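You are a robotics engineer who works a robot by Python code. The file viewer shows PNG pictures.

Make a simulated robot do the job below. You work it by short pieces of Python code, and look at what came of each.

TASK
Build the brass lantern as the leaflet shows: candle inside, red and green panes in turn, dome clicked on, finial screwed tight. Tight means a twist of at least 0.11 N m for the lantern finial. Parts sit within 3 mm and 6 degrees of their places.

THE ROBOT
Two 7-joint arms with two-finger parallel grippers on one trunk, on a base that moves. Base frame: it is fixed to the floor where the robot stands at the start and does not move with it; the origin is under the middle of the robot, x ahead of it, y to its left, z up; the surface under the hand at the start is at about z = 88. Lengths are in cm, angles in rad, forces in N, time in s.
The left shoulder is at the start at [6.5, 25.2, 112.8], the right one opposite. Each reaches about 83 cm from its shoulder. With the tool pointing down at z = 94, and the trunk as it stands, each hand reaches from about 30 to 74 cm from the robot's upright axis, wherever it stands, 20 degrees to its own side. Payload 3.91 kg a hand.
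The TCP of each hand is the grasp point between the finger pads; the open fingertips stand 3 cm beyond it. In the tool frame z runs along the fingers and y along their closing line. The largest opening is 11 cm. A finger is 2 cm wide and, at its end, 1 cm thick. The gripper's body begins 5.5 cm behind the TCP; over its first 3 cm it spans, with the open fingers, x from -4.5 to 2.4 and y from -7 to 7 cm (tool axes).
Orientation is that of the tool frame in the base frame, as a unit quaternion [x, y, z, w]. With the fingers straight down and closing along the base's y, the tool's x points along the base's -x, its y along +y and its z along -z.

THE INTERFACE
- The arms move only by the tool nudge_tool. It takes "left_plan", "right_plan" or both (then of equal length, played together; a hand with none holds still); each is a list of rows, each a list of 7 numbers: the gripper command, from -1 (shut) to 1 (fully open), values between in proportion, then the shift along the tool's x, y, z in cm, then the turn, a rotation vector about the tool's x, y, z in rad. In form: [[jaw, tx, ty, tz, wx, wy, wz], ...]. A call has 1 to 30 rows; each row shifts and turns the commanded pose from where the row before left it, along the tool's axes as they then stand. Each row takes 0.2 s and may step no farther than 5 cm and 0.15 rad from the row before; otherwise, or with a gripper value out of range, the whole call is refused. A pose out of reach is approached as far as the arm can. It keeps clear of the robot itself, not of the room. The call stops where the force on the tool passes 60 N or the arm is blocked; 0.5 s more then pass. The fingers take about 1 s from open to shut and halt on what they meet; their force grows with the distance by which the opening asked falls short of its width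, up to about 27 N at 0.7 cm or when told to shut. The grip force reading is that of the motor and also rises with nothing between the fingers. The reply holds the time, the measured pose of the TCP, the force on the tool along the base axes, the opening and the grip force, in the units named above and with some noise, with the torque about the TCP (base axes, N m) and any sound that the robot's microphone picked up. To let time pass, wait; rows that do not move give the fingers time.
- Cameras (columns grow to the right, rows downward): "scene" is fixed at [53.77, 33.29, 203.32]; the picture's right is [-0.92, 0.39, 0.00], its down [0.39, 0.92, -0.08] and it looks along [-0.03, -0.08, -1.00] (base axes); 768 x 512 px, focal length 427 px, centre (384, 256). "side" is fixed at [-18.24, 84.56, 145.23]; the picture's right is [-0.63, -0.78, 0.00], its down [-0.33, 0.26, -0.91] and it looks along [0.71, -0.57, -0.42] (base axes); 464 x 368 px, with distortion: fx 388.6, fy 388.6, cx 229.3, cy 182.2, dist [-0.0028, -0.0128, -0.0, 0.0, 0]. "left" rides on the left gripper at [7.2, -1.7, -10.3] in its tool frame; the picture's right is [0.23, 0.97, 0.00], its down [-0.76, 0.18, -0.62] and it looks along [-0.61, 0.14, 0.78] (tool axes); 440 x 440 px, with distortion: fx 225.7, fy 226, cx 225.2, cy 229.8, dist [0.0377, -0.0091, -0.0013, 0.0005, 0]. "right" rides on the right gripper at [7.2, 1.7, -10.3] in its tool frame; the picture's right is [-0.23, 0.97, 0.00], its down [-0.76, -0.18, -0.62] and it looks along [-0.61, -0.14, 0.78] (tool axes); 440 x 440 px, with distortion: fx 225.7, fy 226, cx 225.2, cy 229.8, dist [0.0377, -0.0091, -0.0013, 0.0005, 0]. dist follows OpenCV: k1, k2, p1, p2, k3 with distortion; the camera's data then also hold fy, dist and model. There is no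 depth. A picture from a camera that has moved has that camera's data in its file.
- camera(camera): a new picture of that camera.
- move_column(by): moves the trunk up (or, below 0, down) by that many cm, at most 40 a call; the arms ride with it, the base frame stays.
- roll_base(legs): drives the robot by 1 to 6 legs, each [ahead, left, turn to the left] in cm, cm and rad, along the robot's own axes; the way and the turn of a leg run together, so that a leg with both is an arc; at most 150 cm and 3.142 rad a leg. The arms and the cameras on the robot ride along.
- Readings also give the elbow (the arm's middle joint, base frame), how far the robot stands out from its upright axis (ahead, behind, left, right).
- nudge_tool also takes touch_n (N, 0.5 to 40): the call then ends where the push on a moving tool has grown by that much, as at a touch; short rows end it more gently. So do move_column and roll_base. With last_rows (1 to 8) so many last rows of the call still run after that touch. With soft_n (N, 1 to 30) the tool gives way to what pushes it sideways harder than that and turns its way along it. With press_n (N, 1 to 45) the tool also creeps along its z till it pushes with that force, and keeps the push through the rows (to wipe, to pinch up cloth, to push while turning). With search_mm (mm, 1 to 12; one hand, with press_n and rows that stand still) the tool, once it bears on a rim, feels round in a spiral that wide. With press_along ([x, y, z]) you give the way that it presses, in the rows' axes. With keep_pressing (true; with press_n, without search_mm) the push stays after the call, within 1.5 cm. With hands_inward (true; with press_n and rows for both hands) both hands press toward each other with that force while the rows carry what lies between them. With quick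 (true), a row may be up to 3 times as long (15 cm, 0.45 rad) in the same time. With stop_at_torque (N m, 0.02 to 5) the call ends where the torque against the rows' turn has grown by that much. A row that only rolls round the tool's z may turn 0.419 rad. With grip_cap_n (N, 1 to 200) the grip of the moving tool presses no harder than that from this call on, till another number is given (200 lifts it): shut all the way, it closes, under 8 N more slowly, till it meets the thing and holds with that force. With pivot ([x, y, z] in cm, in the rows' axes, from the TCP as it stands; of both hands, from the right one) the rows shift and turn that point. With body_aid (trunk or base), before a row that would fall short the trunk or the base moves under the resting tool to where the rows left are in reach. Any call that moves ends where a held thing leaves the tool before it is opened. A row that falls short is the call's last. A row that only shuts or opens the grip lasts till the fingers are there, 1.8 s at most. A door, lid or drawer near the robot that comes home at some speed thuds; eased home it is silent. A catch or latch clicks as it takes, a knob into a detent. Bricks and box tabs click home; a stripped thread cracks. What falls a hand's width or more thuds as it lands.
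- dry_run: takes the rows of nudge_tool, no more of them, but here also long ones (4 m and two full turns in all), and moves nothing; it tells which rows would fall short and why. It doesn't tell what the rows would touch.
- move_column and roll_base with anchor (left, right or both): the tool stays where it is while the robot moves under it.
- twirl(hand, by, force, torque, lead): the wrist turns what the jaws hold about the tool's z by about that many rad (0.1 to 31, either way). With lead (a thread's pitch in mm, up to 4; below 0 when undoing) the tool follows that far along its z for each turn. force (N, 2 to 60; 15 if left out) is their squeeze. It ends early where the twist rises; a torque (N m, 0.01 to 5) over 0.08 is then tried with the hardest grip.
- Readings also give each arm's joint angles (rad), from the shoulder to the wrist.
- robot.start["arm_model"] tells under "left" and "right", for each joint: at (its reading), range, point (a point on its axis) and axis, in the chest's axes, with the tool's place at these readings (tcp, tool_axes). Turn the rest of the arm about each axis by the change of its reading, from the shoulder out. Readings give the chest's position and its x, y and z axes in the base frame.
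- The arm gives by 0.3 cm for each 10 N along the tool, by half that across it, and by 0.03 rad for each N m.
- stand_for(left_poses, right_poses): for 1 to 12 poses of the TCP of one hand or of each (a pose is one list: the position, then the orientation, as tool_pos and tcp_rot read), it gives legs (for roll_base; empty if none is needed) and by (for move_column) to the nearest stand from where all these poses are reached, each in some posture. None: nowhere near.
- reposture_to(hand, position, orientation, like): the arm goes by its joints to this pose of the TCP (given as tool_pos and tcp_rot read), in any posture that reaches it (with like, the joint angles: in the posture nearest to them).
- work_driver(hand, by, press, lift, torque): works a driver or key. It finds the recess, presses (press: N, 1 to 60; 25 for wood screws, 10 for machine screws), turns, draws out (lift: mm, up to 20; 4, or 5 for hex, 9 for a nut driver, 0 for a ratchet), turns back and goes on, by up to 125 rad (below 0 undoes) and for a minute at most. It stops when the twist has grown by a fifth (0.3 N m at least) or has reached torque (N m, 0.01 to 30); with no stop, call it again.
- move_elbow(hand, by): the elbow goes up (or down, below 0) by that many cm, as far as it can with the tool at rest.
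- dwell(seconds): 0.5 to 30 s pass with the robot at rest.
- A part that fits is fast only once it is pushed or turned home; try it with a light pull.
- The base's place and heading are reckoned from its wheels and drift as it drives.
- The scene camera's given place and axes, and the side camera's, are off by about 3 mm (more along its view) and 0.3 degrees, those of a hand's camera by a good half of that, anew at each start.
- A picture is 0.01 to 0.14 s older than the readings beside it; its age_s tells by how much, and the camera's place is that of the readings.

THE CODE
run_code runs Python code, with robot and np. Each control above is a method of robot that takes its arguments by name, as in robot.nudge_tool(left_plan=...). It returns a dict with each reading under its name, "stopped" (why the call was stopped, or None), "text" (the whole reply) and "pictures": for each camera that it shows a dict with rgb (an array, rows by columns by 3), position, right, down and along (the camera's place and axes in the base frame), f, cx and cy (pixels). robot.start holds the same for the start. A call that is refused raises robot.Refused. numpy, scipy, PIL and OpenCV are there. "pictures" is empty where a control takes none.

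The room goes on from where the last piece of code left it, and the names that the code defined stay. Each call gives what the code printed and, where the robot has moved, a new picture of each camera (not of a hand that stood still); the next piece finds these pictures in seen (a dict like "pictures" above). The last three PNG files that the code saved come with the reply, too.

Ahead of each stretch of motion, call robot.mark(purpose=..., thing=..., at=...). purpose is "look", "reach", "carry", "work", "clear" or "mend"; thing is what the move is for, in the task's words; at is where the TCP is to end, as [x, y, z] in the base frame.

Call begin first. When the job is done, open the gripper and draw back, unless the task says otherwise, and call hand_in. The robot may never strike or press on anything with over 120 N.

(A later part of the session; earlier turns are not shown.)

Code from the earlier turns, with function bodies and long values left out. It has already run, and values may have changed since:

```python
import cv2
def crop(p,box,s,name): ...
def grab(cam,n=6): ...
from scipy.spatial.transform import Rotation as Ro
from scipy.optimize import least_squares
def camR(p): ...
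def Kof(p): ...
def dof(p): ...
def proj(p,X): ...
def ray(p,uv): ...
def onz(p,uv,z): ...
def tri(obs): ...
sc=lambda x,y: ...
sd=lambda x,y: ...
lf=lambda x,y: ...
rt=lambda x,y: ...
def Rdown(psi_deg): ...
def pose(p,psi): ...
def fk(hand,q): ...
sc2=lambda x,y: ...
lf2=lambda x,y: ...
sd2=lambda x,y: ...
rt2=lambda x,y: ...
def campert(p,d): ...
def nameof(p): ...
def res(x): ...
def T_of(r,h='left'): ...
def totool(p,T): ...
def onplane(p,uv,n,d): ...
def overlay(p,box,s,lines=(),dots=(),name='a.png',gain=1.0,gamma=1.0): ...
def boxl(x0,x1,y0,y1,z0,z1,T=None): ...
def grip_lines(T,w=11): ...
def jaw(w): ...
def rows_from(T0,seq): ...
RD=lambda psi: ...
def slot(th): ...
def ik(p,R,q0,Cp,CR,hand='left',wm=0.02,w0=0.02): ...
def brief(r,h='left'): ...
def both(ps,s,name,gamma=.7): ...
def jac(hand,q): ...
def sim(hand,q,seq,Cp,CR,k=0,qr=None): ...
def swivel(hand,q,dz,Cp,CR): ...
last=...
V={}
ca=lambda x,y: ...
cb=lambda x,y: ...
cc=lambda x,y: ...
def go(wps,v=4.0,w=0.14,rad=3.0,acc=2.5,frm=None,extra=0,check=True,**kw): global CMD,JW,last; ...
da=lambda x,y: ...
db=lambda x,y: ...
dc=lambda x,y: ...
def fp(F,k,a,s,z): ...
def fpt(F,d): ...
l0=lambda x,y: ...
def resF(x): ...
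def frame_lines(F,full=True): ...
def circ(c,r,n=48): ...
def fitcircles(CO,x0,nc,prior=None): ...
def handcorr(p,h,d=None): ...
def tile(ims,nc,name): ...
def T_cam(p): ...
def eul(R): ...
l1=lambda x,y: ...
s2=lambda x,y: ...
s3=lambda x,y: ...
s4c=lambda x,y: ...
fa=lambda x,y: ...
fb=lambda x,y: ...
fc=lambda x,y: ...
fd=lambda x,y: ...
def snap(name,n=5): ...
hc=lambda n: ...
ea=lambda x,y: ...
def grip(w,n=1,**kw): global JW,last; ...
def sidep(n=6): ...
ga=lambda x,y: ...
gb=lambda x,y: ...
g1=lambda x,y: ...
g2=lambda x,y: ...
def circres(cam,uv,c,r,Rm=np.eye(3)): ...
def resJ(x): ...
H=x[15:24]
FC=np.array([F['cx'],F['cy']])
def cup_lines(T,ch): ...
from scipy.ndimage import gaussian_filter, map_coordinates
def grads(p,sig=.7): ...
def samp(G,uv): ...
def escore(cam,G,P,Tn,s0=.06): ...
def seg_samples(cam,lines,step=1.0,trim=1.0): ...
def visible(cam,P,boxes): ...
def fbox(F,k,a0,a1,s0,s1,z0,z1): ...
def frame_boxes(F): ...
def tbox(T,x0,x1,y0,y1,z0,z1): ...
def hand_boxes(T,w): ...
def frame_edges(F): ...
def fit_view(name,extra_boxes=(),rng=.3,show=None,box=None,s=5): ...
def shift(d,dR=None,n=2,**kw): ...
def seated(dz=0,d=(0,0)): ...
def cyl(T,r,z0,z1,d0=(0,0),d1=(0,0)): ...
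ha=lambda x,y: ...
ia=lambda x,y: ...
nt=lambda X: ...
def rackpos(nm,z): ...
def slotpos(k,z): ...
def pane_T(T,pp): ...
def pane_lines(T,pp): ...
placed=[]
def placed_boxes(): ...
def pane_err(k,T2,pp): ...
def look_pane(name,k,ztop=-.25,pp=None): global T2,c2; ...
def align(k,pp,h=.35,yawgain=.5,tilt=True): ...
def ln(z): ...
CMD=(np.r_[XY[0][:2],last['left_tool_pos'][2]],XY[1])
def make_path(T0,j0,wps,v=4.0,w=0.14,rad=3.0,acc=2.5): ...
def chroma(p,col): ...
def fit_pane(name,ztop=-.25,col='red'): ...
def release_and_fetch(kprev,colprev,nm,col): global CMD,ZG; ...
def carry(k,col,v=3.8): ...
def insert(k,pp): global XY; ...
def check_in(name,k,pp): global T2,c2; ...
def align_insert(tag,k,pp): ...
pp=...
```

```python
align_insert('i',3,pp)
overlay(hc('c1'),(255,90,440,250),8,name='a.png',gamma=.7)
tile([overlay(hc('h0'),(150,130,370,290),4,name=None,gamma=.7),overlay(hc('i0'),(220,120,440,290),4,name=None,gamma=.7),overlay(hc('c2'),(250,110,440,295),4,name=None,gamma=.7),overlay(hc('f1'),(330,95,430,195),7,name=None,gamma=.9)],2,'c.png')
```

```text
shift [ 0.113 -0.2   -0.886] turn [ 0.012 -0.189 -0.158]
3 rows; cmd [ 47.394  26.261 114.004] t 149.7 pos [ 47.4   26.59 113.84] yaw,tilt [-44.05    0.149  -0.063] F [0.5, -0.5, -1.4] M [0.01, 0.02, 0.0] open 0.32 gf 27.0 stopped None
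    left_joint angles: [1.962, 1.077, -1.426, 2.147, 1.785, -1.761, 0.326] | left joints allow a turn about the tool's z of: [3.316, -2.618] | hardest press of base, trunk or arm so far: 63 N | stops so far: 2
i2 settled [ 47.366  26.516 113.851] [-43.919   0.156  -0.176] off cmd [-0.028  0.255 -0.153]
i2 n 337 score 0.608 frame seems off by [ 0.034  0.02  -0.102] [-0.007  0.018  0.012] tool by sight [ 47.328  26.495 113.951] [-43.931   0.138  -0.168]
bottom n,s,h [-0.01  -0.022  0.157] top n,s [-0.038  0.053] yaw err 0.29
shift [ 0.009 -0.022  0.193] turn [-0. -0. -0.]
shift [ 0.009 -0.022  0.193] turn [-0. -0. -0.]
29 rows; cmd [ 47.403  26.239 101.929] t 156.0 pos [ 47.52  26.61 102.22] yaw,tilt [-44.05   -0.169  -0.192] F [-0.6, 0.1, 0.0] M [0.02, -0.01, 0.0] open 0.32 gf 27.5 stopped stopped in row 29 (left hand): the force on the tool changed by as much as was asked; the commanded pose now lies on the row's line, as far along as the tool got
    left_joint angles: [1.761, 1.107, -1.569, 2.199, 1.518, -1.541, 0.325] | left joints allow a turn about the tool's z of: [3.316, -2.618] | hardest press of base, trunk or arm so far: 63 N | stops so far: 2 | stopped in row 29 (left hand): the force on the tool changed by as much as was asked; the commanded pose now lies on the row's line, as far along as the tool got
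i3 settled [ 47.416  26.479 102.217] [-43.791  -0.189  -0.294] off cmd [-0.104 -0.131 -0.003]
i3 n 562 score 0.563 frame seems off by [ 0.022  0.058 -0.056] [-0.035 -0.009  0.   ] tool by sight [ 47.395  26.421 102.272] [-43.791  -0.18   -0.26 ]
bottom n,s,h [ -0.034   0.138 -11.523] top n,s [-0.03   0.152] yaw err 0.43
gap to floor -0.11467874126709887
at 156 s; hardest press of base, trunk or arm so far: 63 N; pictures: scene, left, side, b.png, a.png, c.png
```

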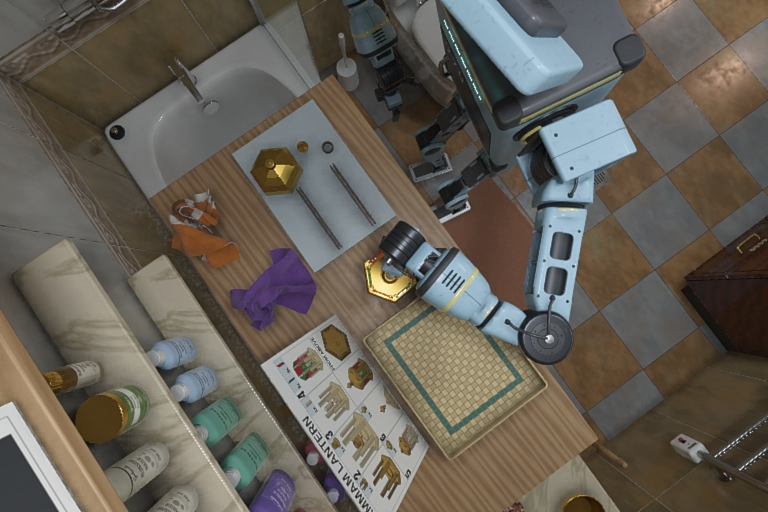

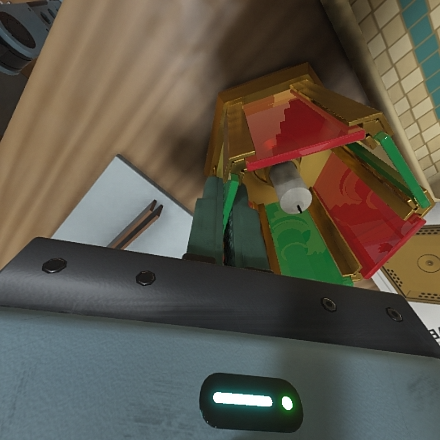

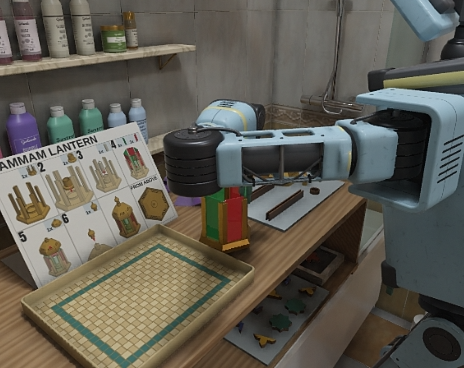

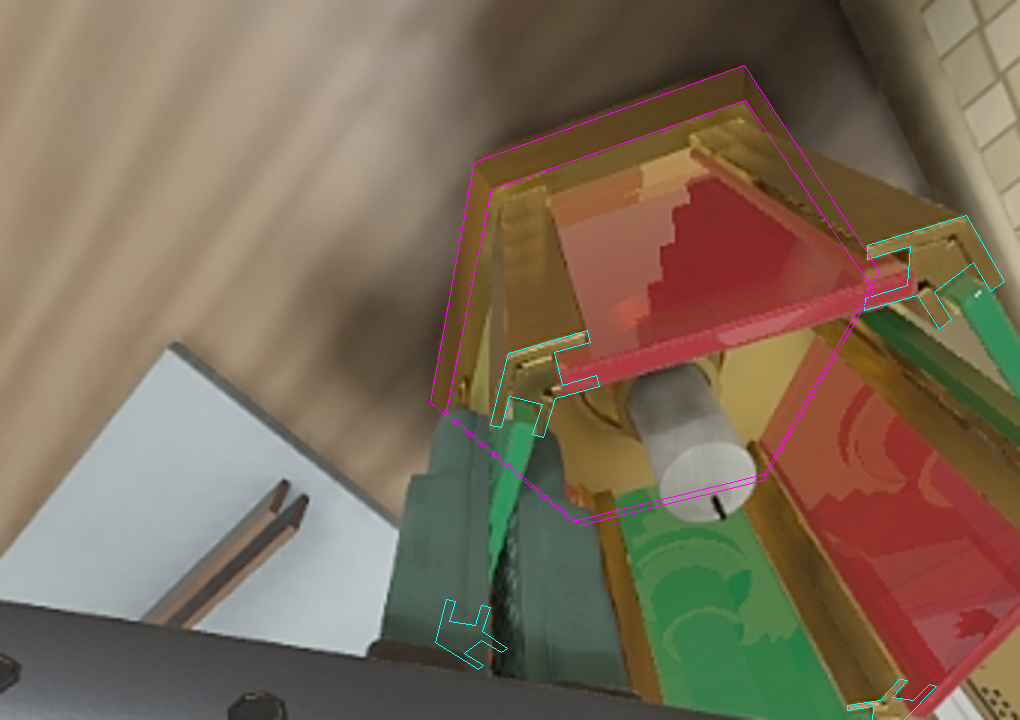

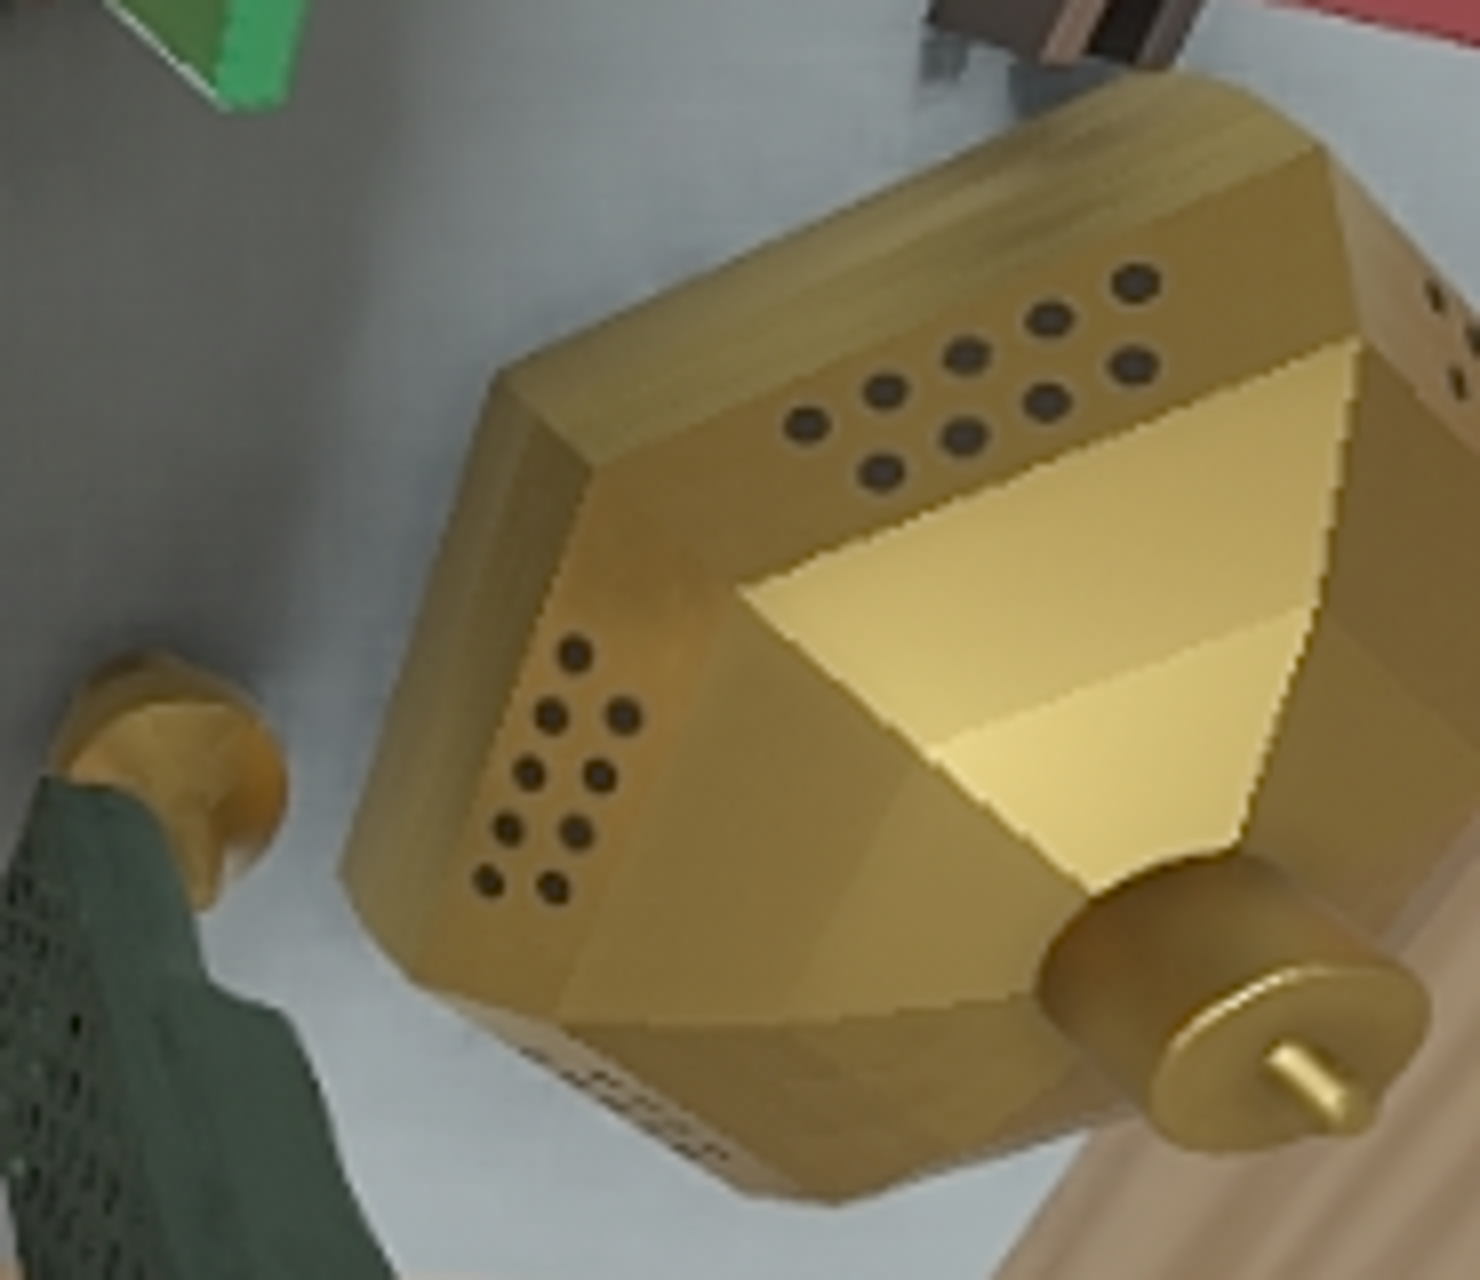

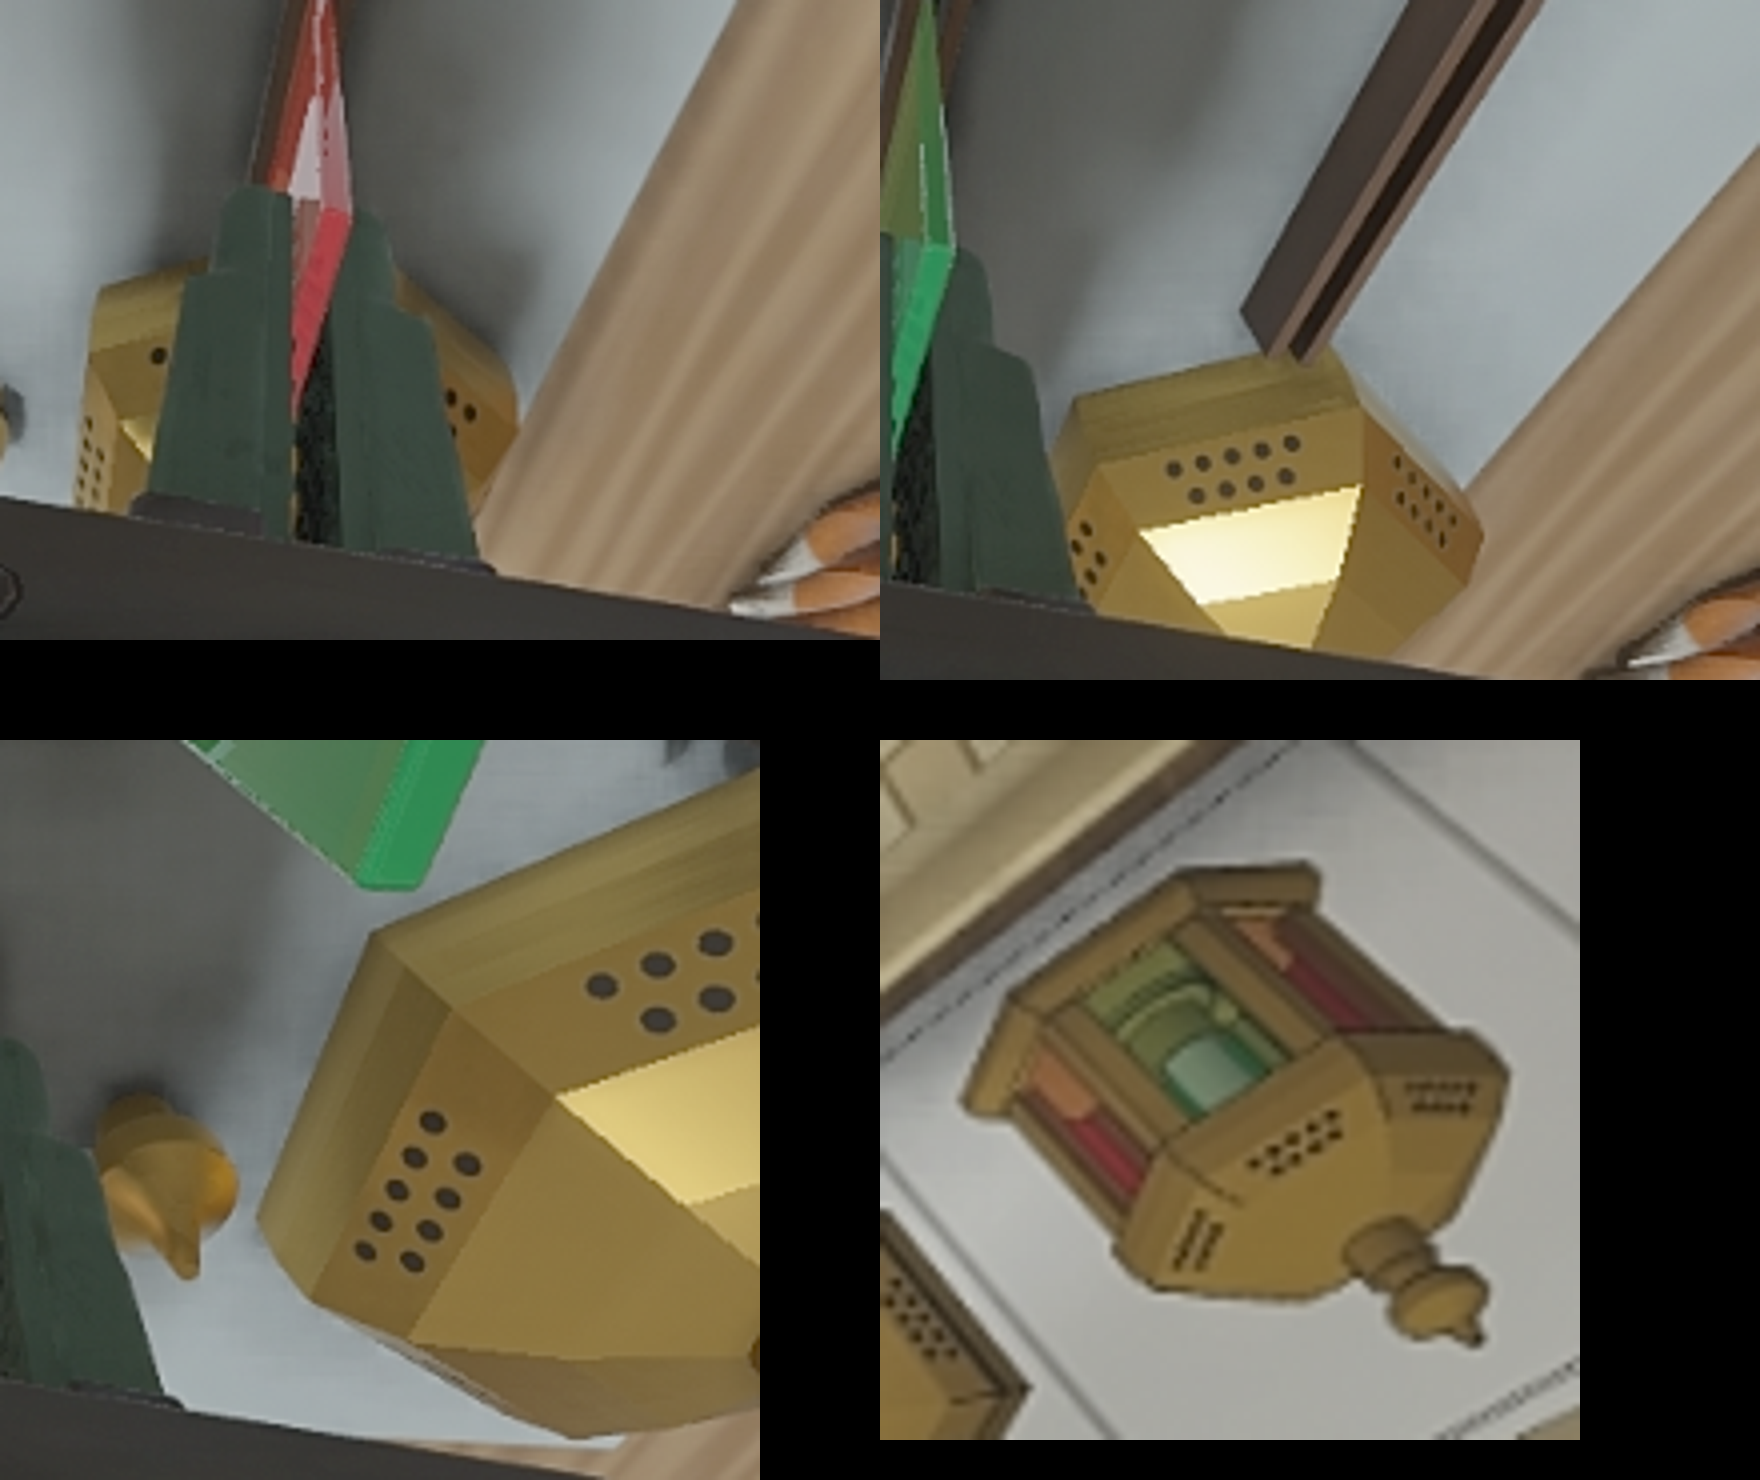

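```python
u1=lambda x,y:('c1',np.array([255+x/8,90+y/8])); u2=lambda x,y:('c2',np.array([250+x/4,110+(y-740)/4])); u3=lambda x,y:('i0',np.array([220+(x-880)/4,120+y/4])); u4=lambda x,y:('a2',ha(x,y))
# corners: B=0, A=1, C=2 ; faces: 0 between B and A, 1 between A and C
DO=[(('c',1,0),u1(498,372)),(('c',1,1),u1(595,467)),(('c',1,2),u1(737,588)),(('c',1,3),u1(925,750)),(('c',0,1),u1(1328,147)),(('c',0,2),u1(1362,338)),(('c',0,3),u1(1318,605)),(('c',2,0),u1(338,875)),(('c',2,1),u1(418,985)),(('c',2,2),u1(555,1020)),(('c',2,3),u1(790,1025)),(('ax',0),u1(1292,1058)),(('ax',1),u1(1352,1110)),
(('c',1,0),u2(372,932)),(('c',1,1),u2(452,1008)),(('c',1,2),u2(555,1097)),(('c',1,3),u2(683,1205)),(('c',2,0),u2(257,1220)),(('c',2,1),u2(312,1302)),(('c',2,2),u2(407,1340)),
(('c',1,0),u3(1078,396)),(('c',1,1),u3(1102,465)),(('c',1,2),u3(1138,530)),(('c',1,3),u3(1203,604)),(('c',0,1),u3(1362,403)),(('c',0,2),u3(1362,485)),(('c',0,3),u3(1338,577)),
(('c',1,0),u4(220,430)),(('c',1,1),u4(122,470)),(('c',1,2),u4(48,540)),(('c',0,2),u4(262,790))]
def dots(u,face,row,s0,sg,L): return [(('d',face,row,s0+sg*i),u(*a)) for i,a in enumerate(L)]
DO+=dots(u1,0,0,2,-1,[(806,425),(885,391),(967,355),(1050,319),(1136,283)])+dots(u1,0,1,1.5,-1,[(882,471),(964,436),(1047,401),(1134,366)])+dots(u1,1,0,-2,1,[(575,654),(551,716),(529,773),(508,829),(489,880)])+dots(u1,1,1,-1.5,1,[(623,717),(600,776),(576,832),(553,887)])
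DO+=dots(u2,0,0,2,-1,[(602,985),(659,965),(716,942)])+dots(u2,0,1,1.5,-1,[(659,1020),(717,998)])+dots(u2,1,0,-2,1,[(432,1121),(414,1157),(397,1190),(381,1221),(366,1250)])+dots(u2,1,1,-1.5,1,[(467,1163),(448,1197),(430,1230),(412,1261)])
DO+=dots(u3,0,0,2,-1,[(1174,469),(1203,463),(1232,457),(1262,450),(1292,443)])+dots(u3,0,1,1.5,-1,[(1196,496),(1226,490),(1256,483),(1286,477)])+dots(u4,0,0,2,-1,[(172,575),(200,610),(226,644),(253,677),(279,708)])+dots(u4,0,1,1.5,-1,[(147,609),(176,644),(203,677),(231,709)])
def dlocal(D,d):
    # D: R0..R3, h1..h3, neck top, stud top, a_d0,h_d0,a_d1,h_d1,spacing
    if d[0]=='c': a=d[1]*np.pi/3; return np.array([D[d[2]]*np.cos(a),D[d[2]]*np.sin(a),0 if d[2]==0 else D[3+d[2]]])
    if d[0]=='ax': return np.array([0,0,D[7+d[1]]])
    a=d[1]*np.pi/3+np.pi/6; ap,h=D[9+2*d[2]:11+2*d[2]]; s=d[3]*D[13]
    return np.array([ap*np.cos(a)-s*np.sin(a),ap*np.sin(a)+s*np.cos(a),h])
def fit_dome(DO,vs):
    def f(x):
        D=x[:14]; c=x[14:17]; Rz=Ro.from_euler('z',x[17]).as_matrix(); dv=x[18:].reshape(-1,6)
        cams={n:handcorr(V[n],H,dv[i]) for i,n in enumerate(vs)}
        return np.r_[np.concatenate([(proj(cams[n],c+Rz@dlocal(D,d))[0]-uv)/(.2 if d[0]=='d' else .4) for d,(n,uv) in DO]),(dv/[.08,.08,.07,.0015,.0015,.0015]).ravel()]
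    s=least_squares(f,np.r_[7,6.8,5.6,3.4,2.3,4.2,5.8,8.8,9.7,5.7,3,5.3,3.6,.7,67.8,-7.2,88.85,np.radians(95),np.zeros(6*len(vs))],loss='soft_l1',x_scale='jac')
    print('D',s.x[:14],'pose',s.x[14:17],np.degrees(s.x[17]),'rms',np.sqrt(np.mean(s.fun**2))); print(s.x[18:].reshape(-1,6)); return s.x
xd=fit_dome(DO,['c1','c2','i0','a2']); D=xd[:14]; DP=(xd[14:17],Ro.from_euler('z',xd[17]).as_matrix())
def dome_lines(DP,rn=1.3,hn=6.75):
    L=[np.array([dlocal(D,('c',k,i)) for k in range(7)]) for i in range(4)]+[circ([0,0,D[7]],rn),circ([0,0,hn],rn),circ([0,0,D[8]],.27)]
    return [l@DP[1].T+DP[0] for l in L]
overlay(handcorr(V['c1'],H,xd[18:24]),(285,90,440,250),8,dome_lines(DP),name='a.png',gamma=.7)
for ps in (-30,-44,-60):
    tg=np.r_[DP[0][:2],98.7]
    print(ps,robot.dry_run(left_plan=rows_from(CMD,[(CMD[0]+[0,0,6],CMD[1],0),(tg+[0,0,7],RD(ps),0),(tg,RD(ps),0),(tg+[0,0,6],RD(ps),0),(tg+[-3,8,17],RD(ps),0),(np.r_[FC,115],RD(ps),0),(np.r_[FC,110],RD(ps),0)]))['text'])
```

```text
D [6.963 6.73  5.478 3.405 2.934 4.573 5.871 8.629 9.447 5.568 3.431 5.12  4.117 0.744] pose [67.856 -7.268 89.4  ] 102.55376917310501 rms 0.7544377563329686
[[-0.011  0.017 -0.048  0.001  0.    -0.   ]
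 [ 0.109 -0.041  0.054 -0.001 -0.    -0.   ]
 [-0.065 -0.042  0.011 -0.001  0.    -0.   ]
 [-0.003  0.083 -0.014  0.     0.001  0.001]]
-30 every row is in reach
-44 every row is in reach
-60 every row is in reach
at 156 s; hardest press of base, trunk or arm so far: 63 N; pictures: scene, side, a.png
```

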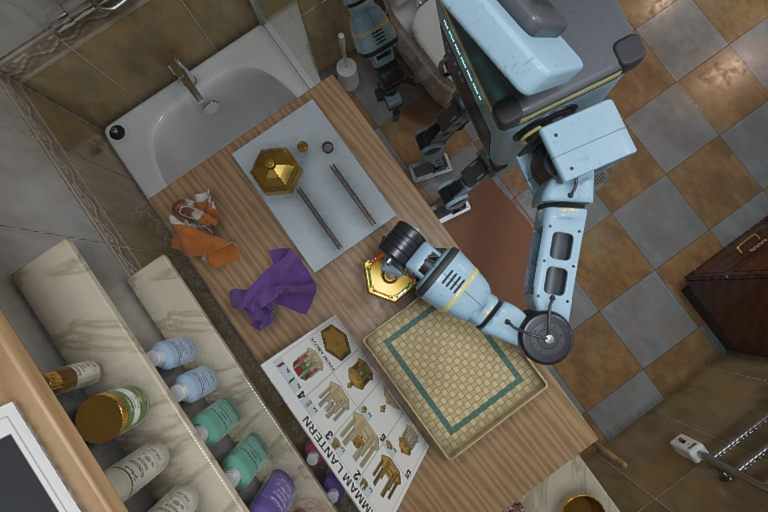

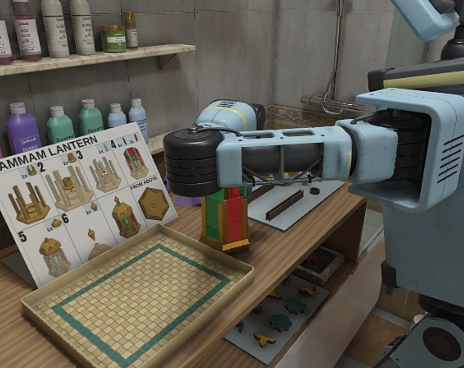

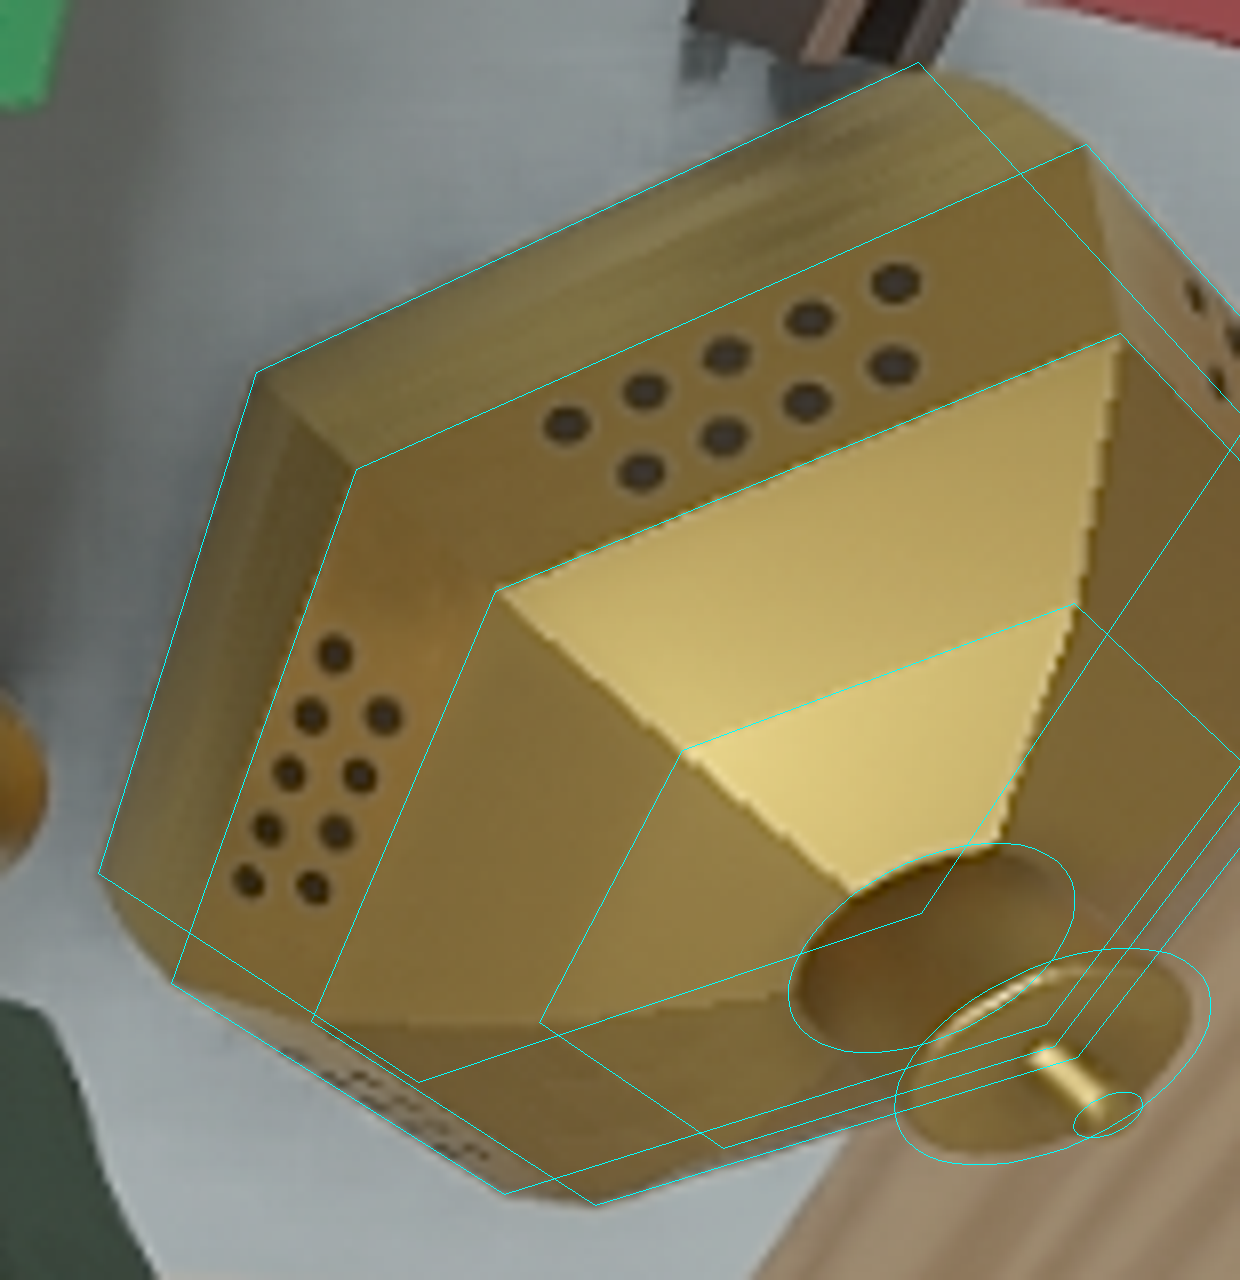

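```python
placed.append(3)
robot.mark(purpose="clear",thing="green pane",at=[float(a) for a in slotpos(3,107.6)])
CMD=(np.r_[XY[0][:2],last['left_tool_pos'][2]],XY[1]); s=CMD[0]
grip(1.6)
g=np.r_[DP[0][:2],99.15]; Rd=RD(-60)
robot.mark(purpose="reach",thing="dome",at=[float(a) for a in g])
go([(np.r_[s[:2],105.8],CMD[1],jaw(1.8),0),(np.r_[s[:2],108],CMD[1],jaw(2.0),1.5),(np.r_[g[:2],105.5],Rd,jaw(4),1.5),(np.r_[g[:2],103],Rd,jaw(4),0,1.5)],v=4,acc=4,extra=2)
p=snap('j1'); overlay(p,(100,50,350,280),5,dome_lines(DP,1.18),name='a.png',gamma=.7)
```

```text
t 156.6 pos [ 47.52  26.36 102.27] yaw,tilt [-44.05   -0.169  -0.192] F [0.0, -0.1, 0.2] M [0.02, 0.03, 0.03] open 1.65 gf 0.0 stopped None
    left_mean force: [0.08, -0.3, 0.16] | left_joint angles: [1.761, 1.103, -1.569, 2.199, 1.518, -1.541, 0.326] | left joints allow a turn about the tool's z of: [3.316, -2.618] | hardest press of base, trunk or arm so far: 63 N | stops so far: 2
18 rows; cmd [ 67.856  -7.268 103.   ] t 160.2 pos [ 67.84  -7.16 103.14] yaw,tilt [-60.001   0.313  -0.084] F [-0.6, -0.2, 0.3] M [-0.03, 0.03, 0.0] open 4.1 gf 0.1 stopped None
    left_mean force: [0.01, -0.41, 0.07] | left_joint angles: [1.791, -0.251, -1.55, 0.553, 1.541, -1.566, -0.246] | left joints allow a turn about the tool's z of: [2.618, -3.142] | hardest press of base, trunk or arm so far: 63 N | stops so far: 2
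j1 settled [ 67.857  -7.229 103.148] [-59.893   0.415  -0.29 ] off cmd [0.001 0.039 0.148]
at 160 s; hardest press of base, trunk or arm so far: 63 N; pictures: scene, left, side, a.png
```

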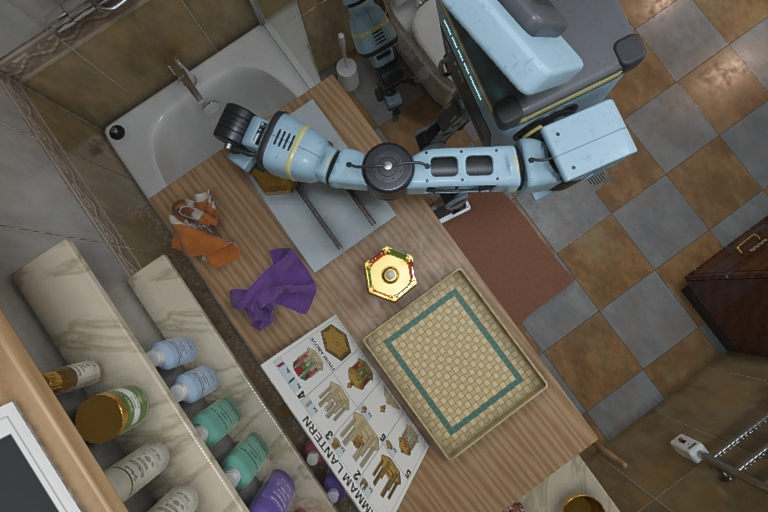

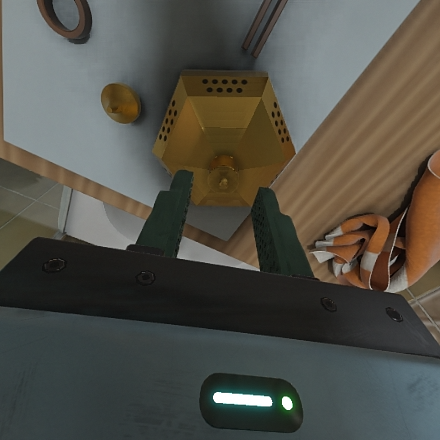

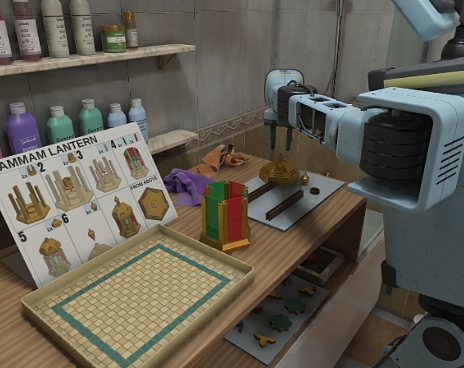

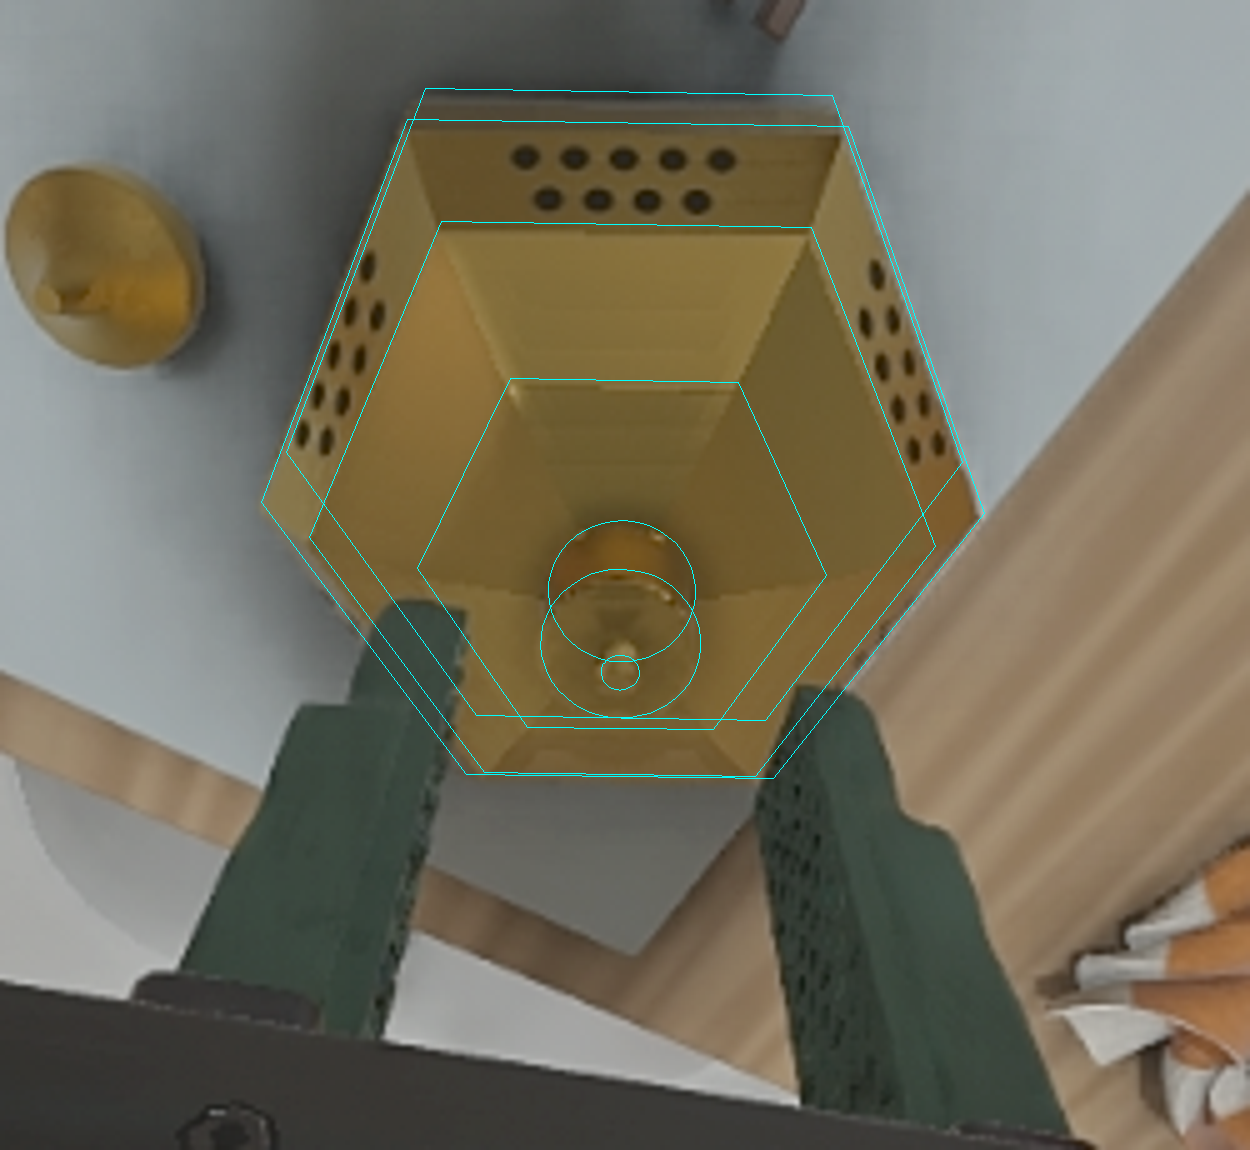

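```python
def find_dots(name,cam,DPw,faces=(5,0,1),rng=4):
    g=V[name]['f32'].mean(2); bg=cv2.morphologyEx(g.astype(np.float32),cv2.MORPH_CLOSE,cv2.getStructuringElement(cv2.MORPH_ELLIPSE,(11,11))); dk=np.clip(1-g/bg-.22,0,1)
    ds=[('d',f,r,s) for f in faces for r,S in((0,(-2,-1,0,1,2)),(1,(-1.5,-.5,.5,1.5))) for s in S]
    uv=proj(cam,[DPw[0]+DPw[1]@dlocal(D,d) for d in ds]); sm=gaussian_filter(dk,1.0)[...,None]
    o=max(((samp(sm,(uv+[a,b])/3).sum(),a,b) for a in np.arange(-rng,rng+.1,.5) for b in np.arange(-rng,rng+.1,.5)))[1:]
    yy,xx=np.mgrid[:g.shape[0],:g.shape[1]]+.5; out=[]
    for d,u in zip(ds,uv+o):
        X=dlocal(D,d); e1=dlocal(D,d[:3]+(d[3]+1,))-X; e2=dlocal(D,('d',d[1],1,0))-dlocal(D,('d',d[1],0,0))
        w=proj(cam,[DPw[0]+DPw[1]@a for a in(X,X+e1/np.linalg.norm(e1)*.37,X+e2/np.linalg.norm(e2)*.42)]); Ai=np.linalg.inv((w[1:]-w[0]).T)
        for it in range(6):
            m=(np.linalg.norm(np.stack([xx-u[0],yy-u[1]],-1)@Ai.T,axis=2)<1)*dk
            if m.sum()<.2: break
            u=np.array([(m*xx).sum(),(m*yy).sum()])/m.sum()
        else: out.append((d,(name,u)))
    return out
u5=lambda x,y:('j1',np.array([100+x/5,50+y/5]))
DO2=DO+find_dots('j1',p,DP)+[(('c',1,1),u5(408,128)),(('c',0,1),u5(843,136)),(('c',1,2),u5(440,229)),(('c',0,2),u5(809,235)),(('c',1,3),u5(511,388)),(('c',0,3),u5(736,392))]
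print(len(DO2)-len(DO))
xd=fit_dome(DO2,['c1','c2','i0','a2','j1']); D=xd[:14]; DP=(xd[14:17],Ro.from_euler('z',xd[17]).as_matrix())
Ttrue=V['j1']['T'][0]+xd[-6:-3]; d=np.r_[DP[0][:2],DP[0][2]+D[7]-1.83+3]-Ttrue; print('move',d)
cj=handcorr(V['j1'],H,xd[-6:])
overlay(cj,(145,60,305,215),7,dome_lines(DP,1.18),dots=[DP[0]+DP[1]@dlocal(D,o[0]) for o in DO2[len(DO):]],name='b.png',gamma=.6)
assert np.linalg.norm(d[:2])<.4 and -4.4<d[2]<-3.5
go([(CMD[0]+d,Rd,jaw(4))],v=1.3,acc=2.5,extra=1)
if not last['stopped'] and np.abs(last['left_contact_force']).max()<4:
    grip(0)
    p=snap('j2'); overlay(p,(100,50,350,280),5,dome_lines(DP,1.18),name='a.png',gamma=.6)
```

```text
33
D [6.986 6.756 5.508 3.412 2.94  4.591 5.888 8.657 9.477 5.585 3.441 5.136 4.13  0.745] pose [67.919 -7.325 89.32 ] 102.57830220467952 rms 0.6998518729340173
[[-0.004 -0.016 -0.057  0.001  0.    -0.   ]
 [ 0.116 -0.079  0.029 -0.001 -0.    -0.   ]
 [-0.065 -0.052  0.005 -0.001  0.    -0.   ]
 [-0.004  0.078 -0.012  0.     0.001  0.001]
 [-0.008  0.088  0.026  0.001 -0.    -0.   ]]
move [ 0.069 -0.184 -4.027]
6 rows; cmd [67.926 -7.452 98.973] t 161.5 pos [67.96 -7.33 98.97] yaw,tilt [-60.      0.428  -0.282] F [-0.1, -0.3, -0.1] M [-0.01, 0.01, 0.0] open 4.1 gf 0.0 stopped None
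    left_joint angles: [1.721, -0.269, -1.562, 0.52, 1.501, -1.51, -0.26] | left joints allow a turn about the tool's z of: [2.618, -3.142] | hardest press of base, trunk or arm so far: 63 N | stops so far: 2
t 162.3 pos [67.79 -7.35 99.11] yaw,tilt [-60.002  -0.183  -0.37 ] F [0.5, 1.1, 0.2] M [-0.02, -0.07, 0.02] open 2.32 gf 27.6 stopped None
    left_mean force: [0.47, 0.02, 0.12] | left_joint angles: [1.721, -0.251, -1.564, 0.553, 1.496, -1.501, -0.241] | left joints allow a turn about the tool's z of: [2.618, -3.142] | hardest press of base, trunk or arm so far: 63 N | stops so far: 2
j2 settled [67.635 -7.276 99.145] [-59.952  -0.159  -0.358] off cmd [-0.291  0.176  0.172]
at 162 s; hardest press of base, trunk or arm so far: 63 N; pictures: scene, left, side, b.png, a.png
```

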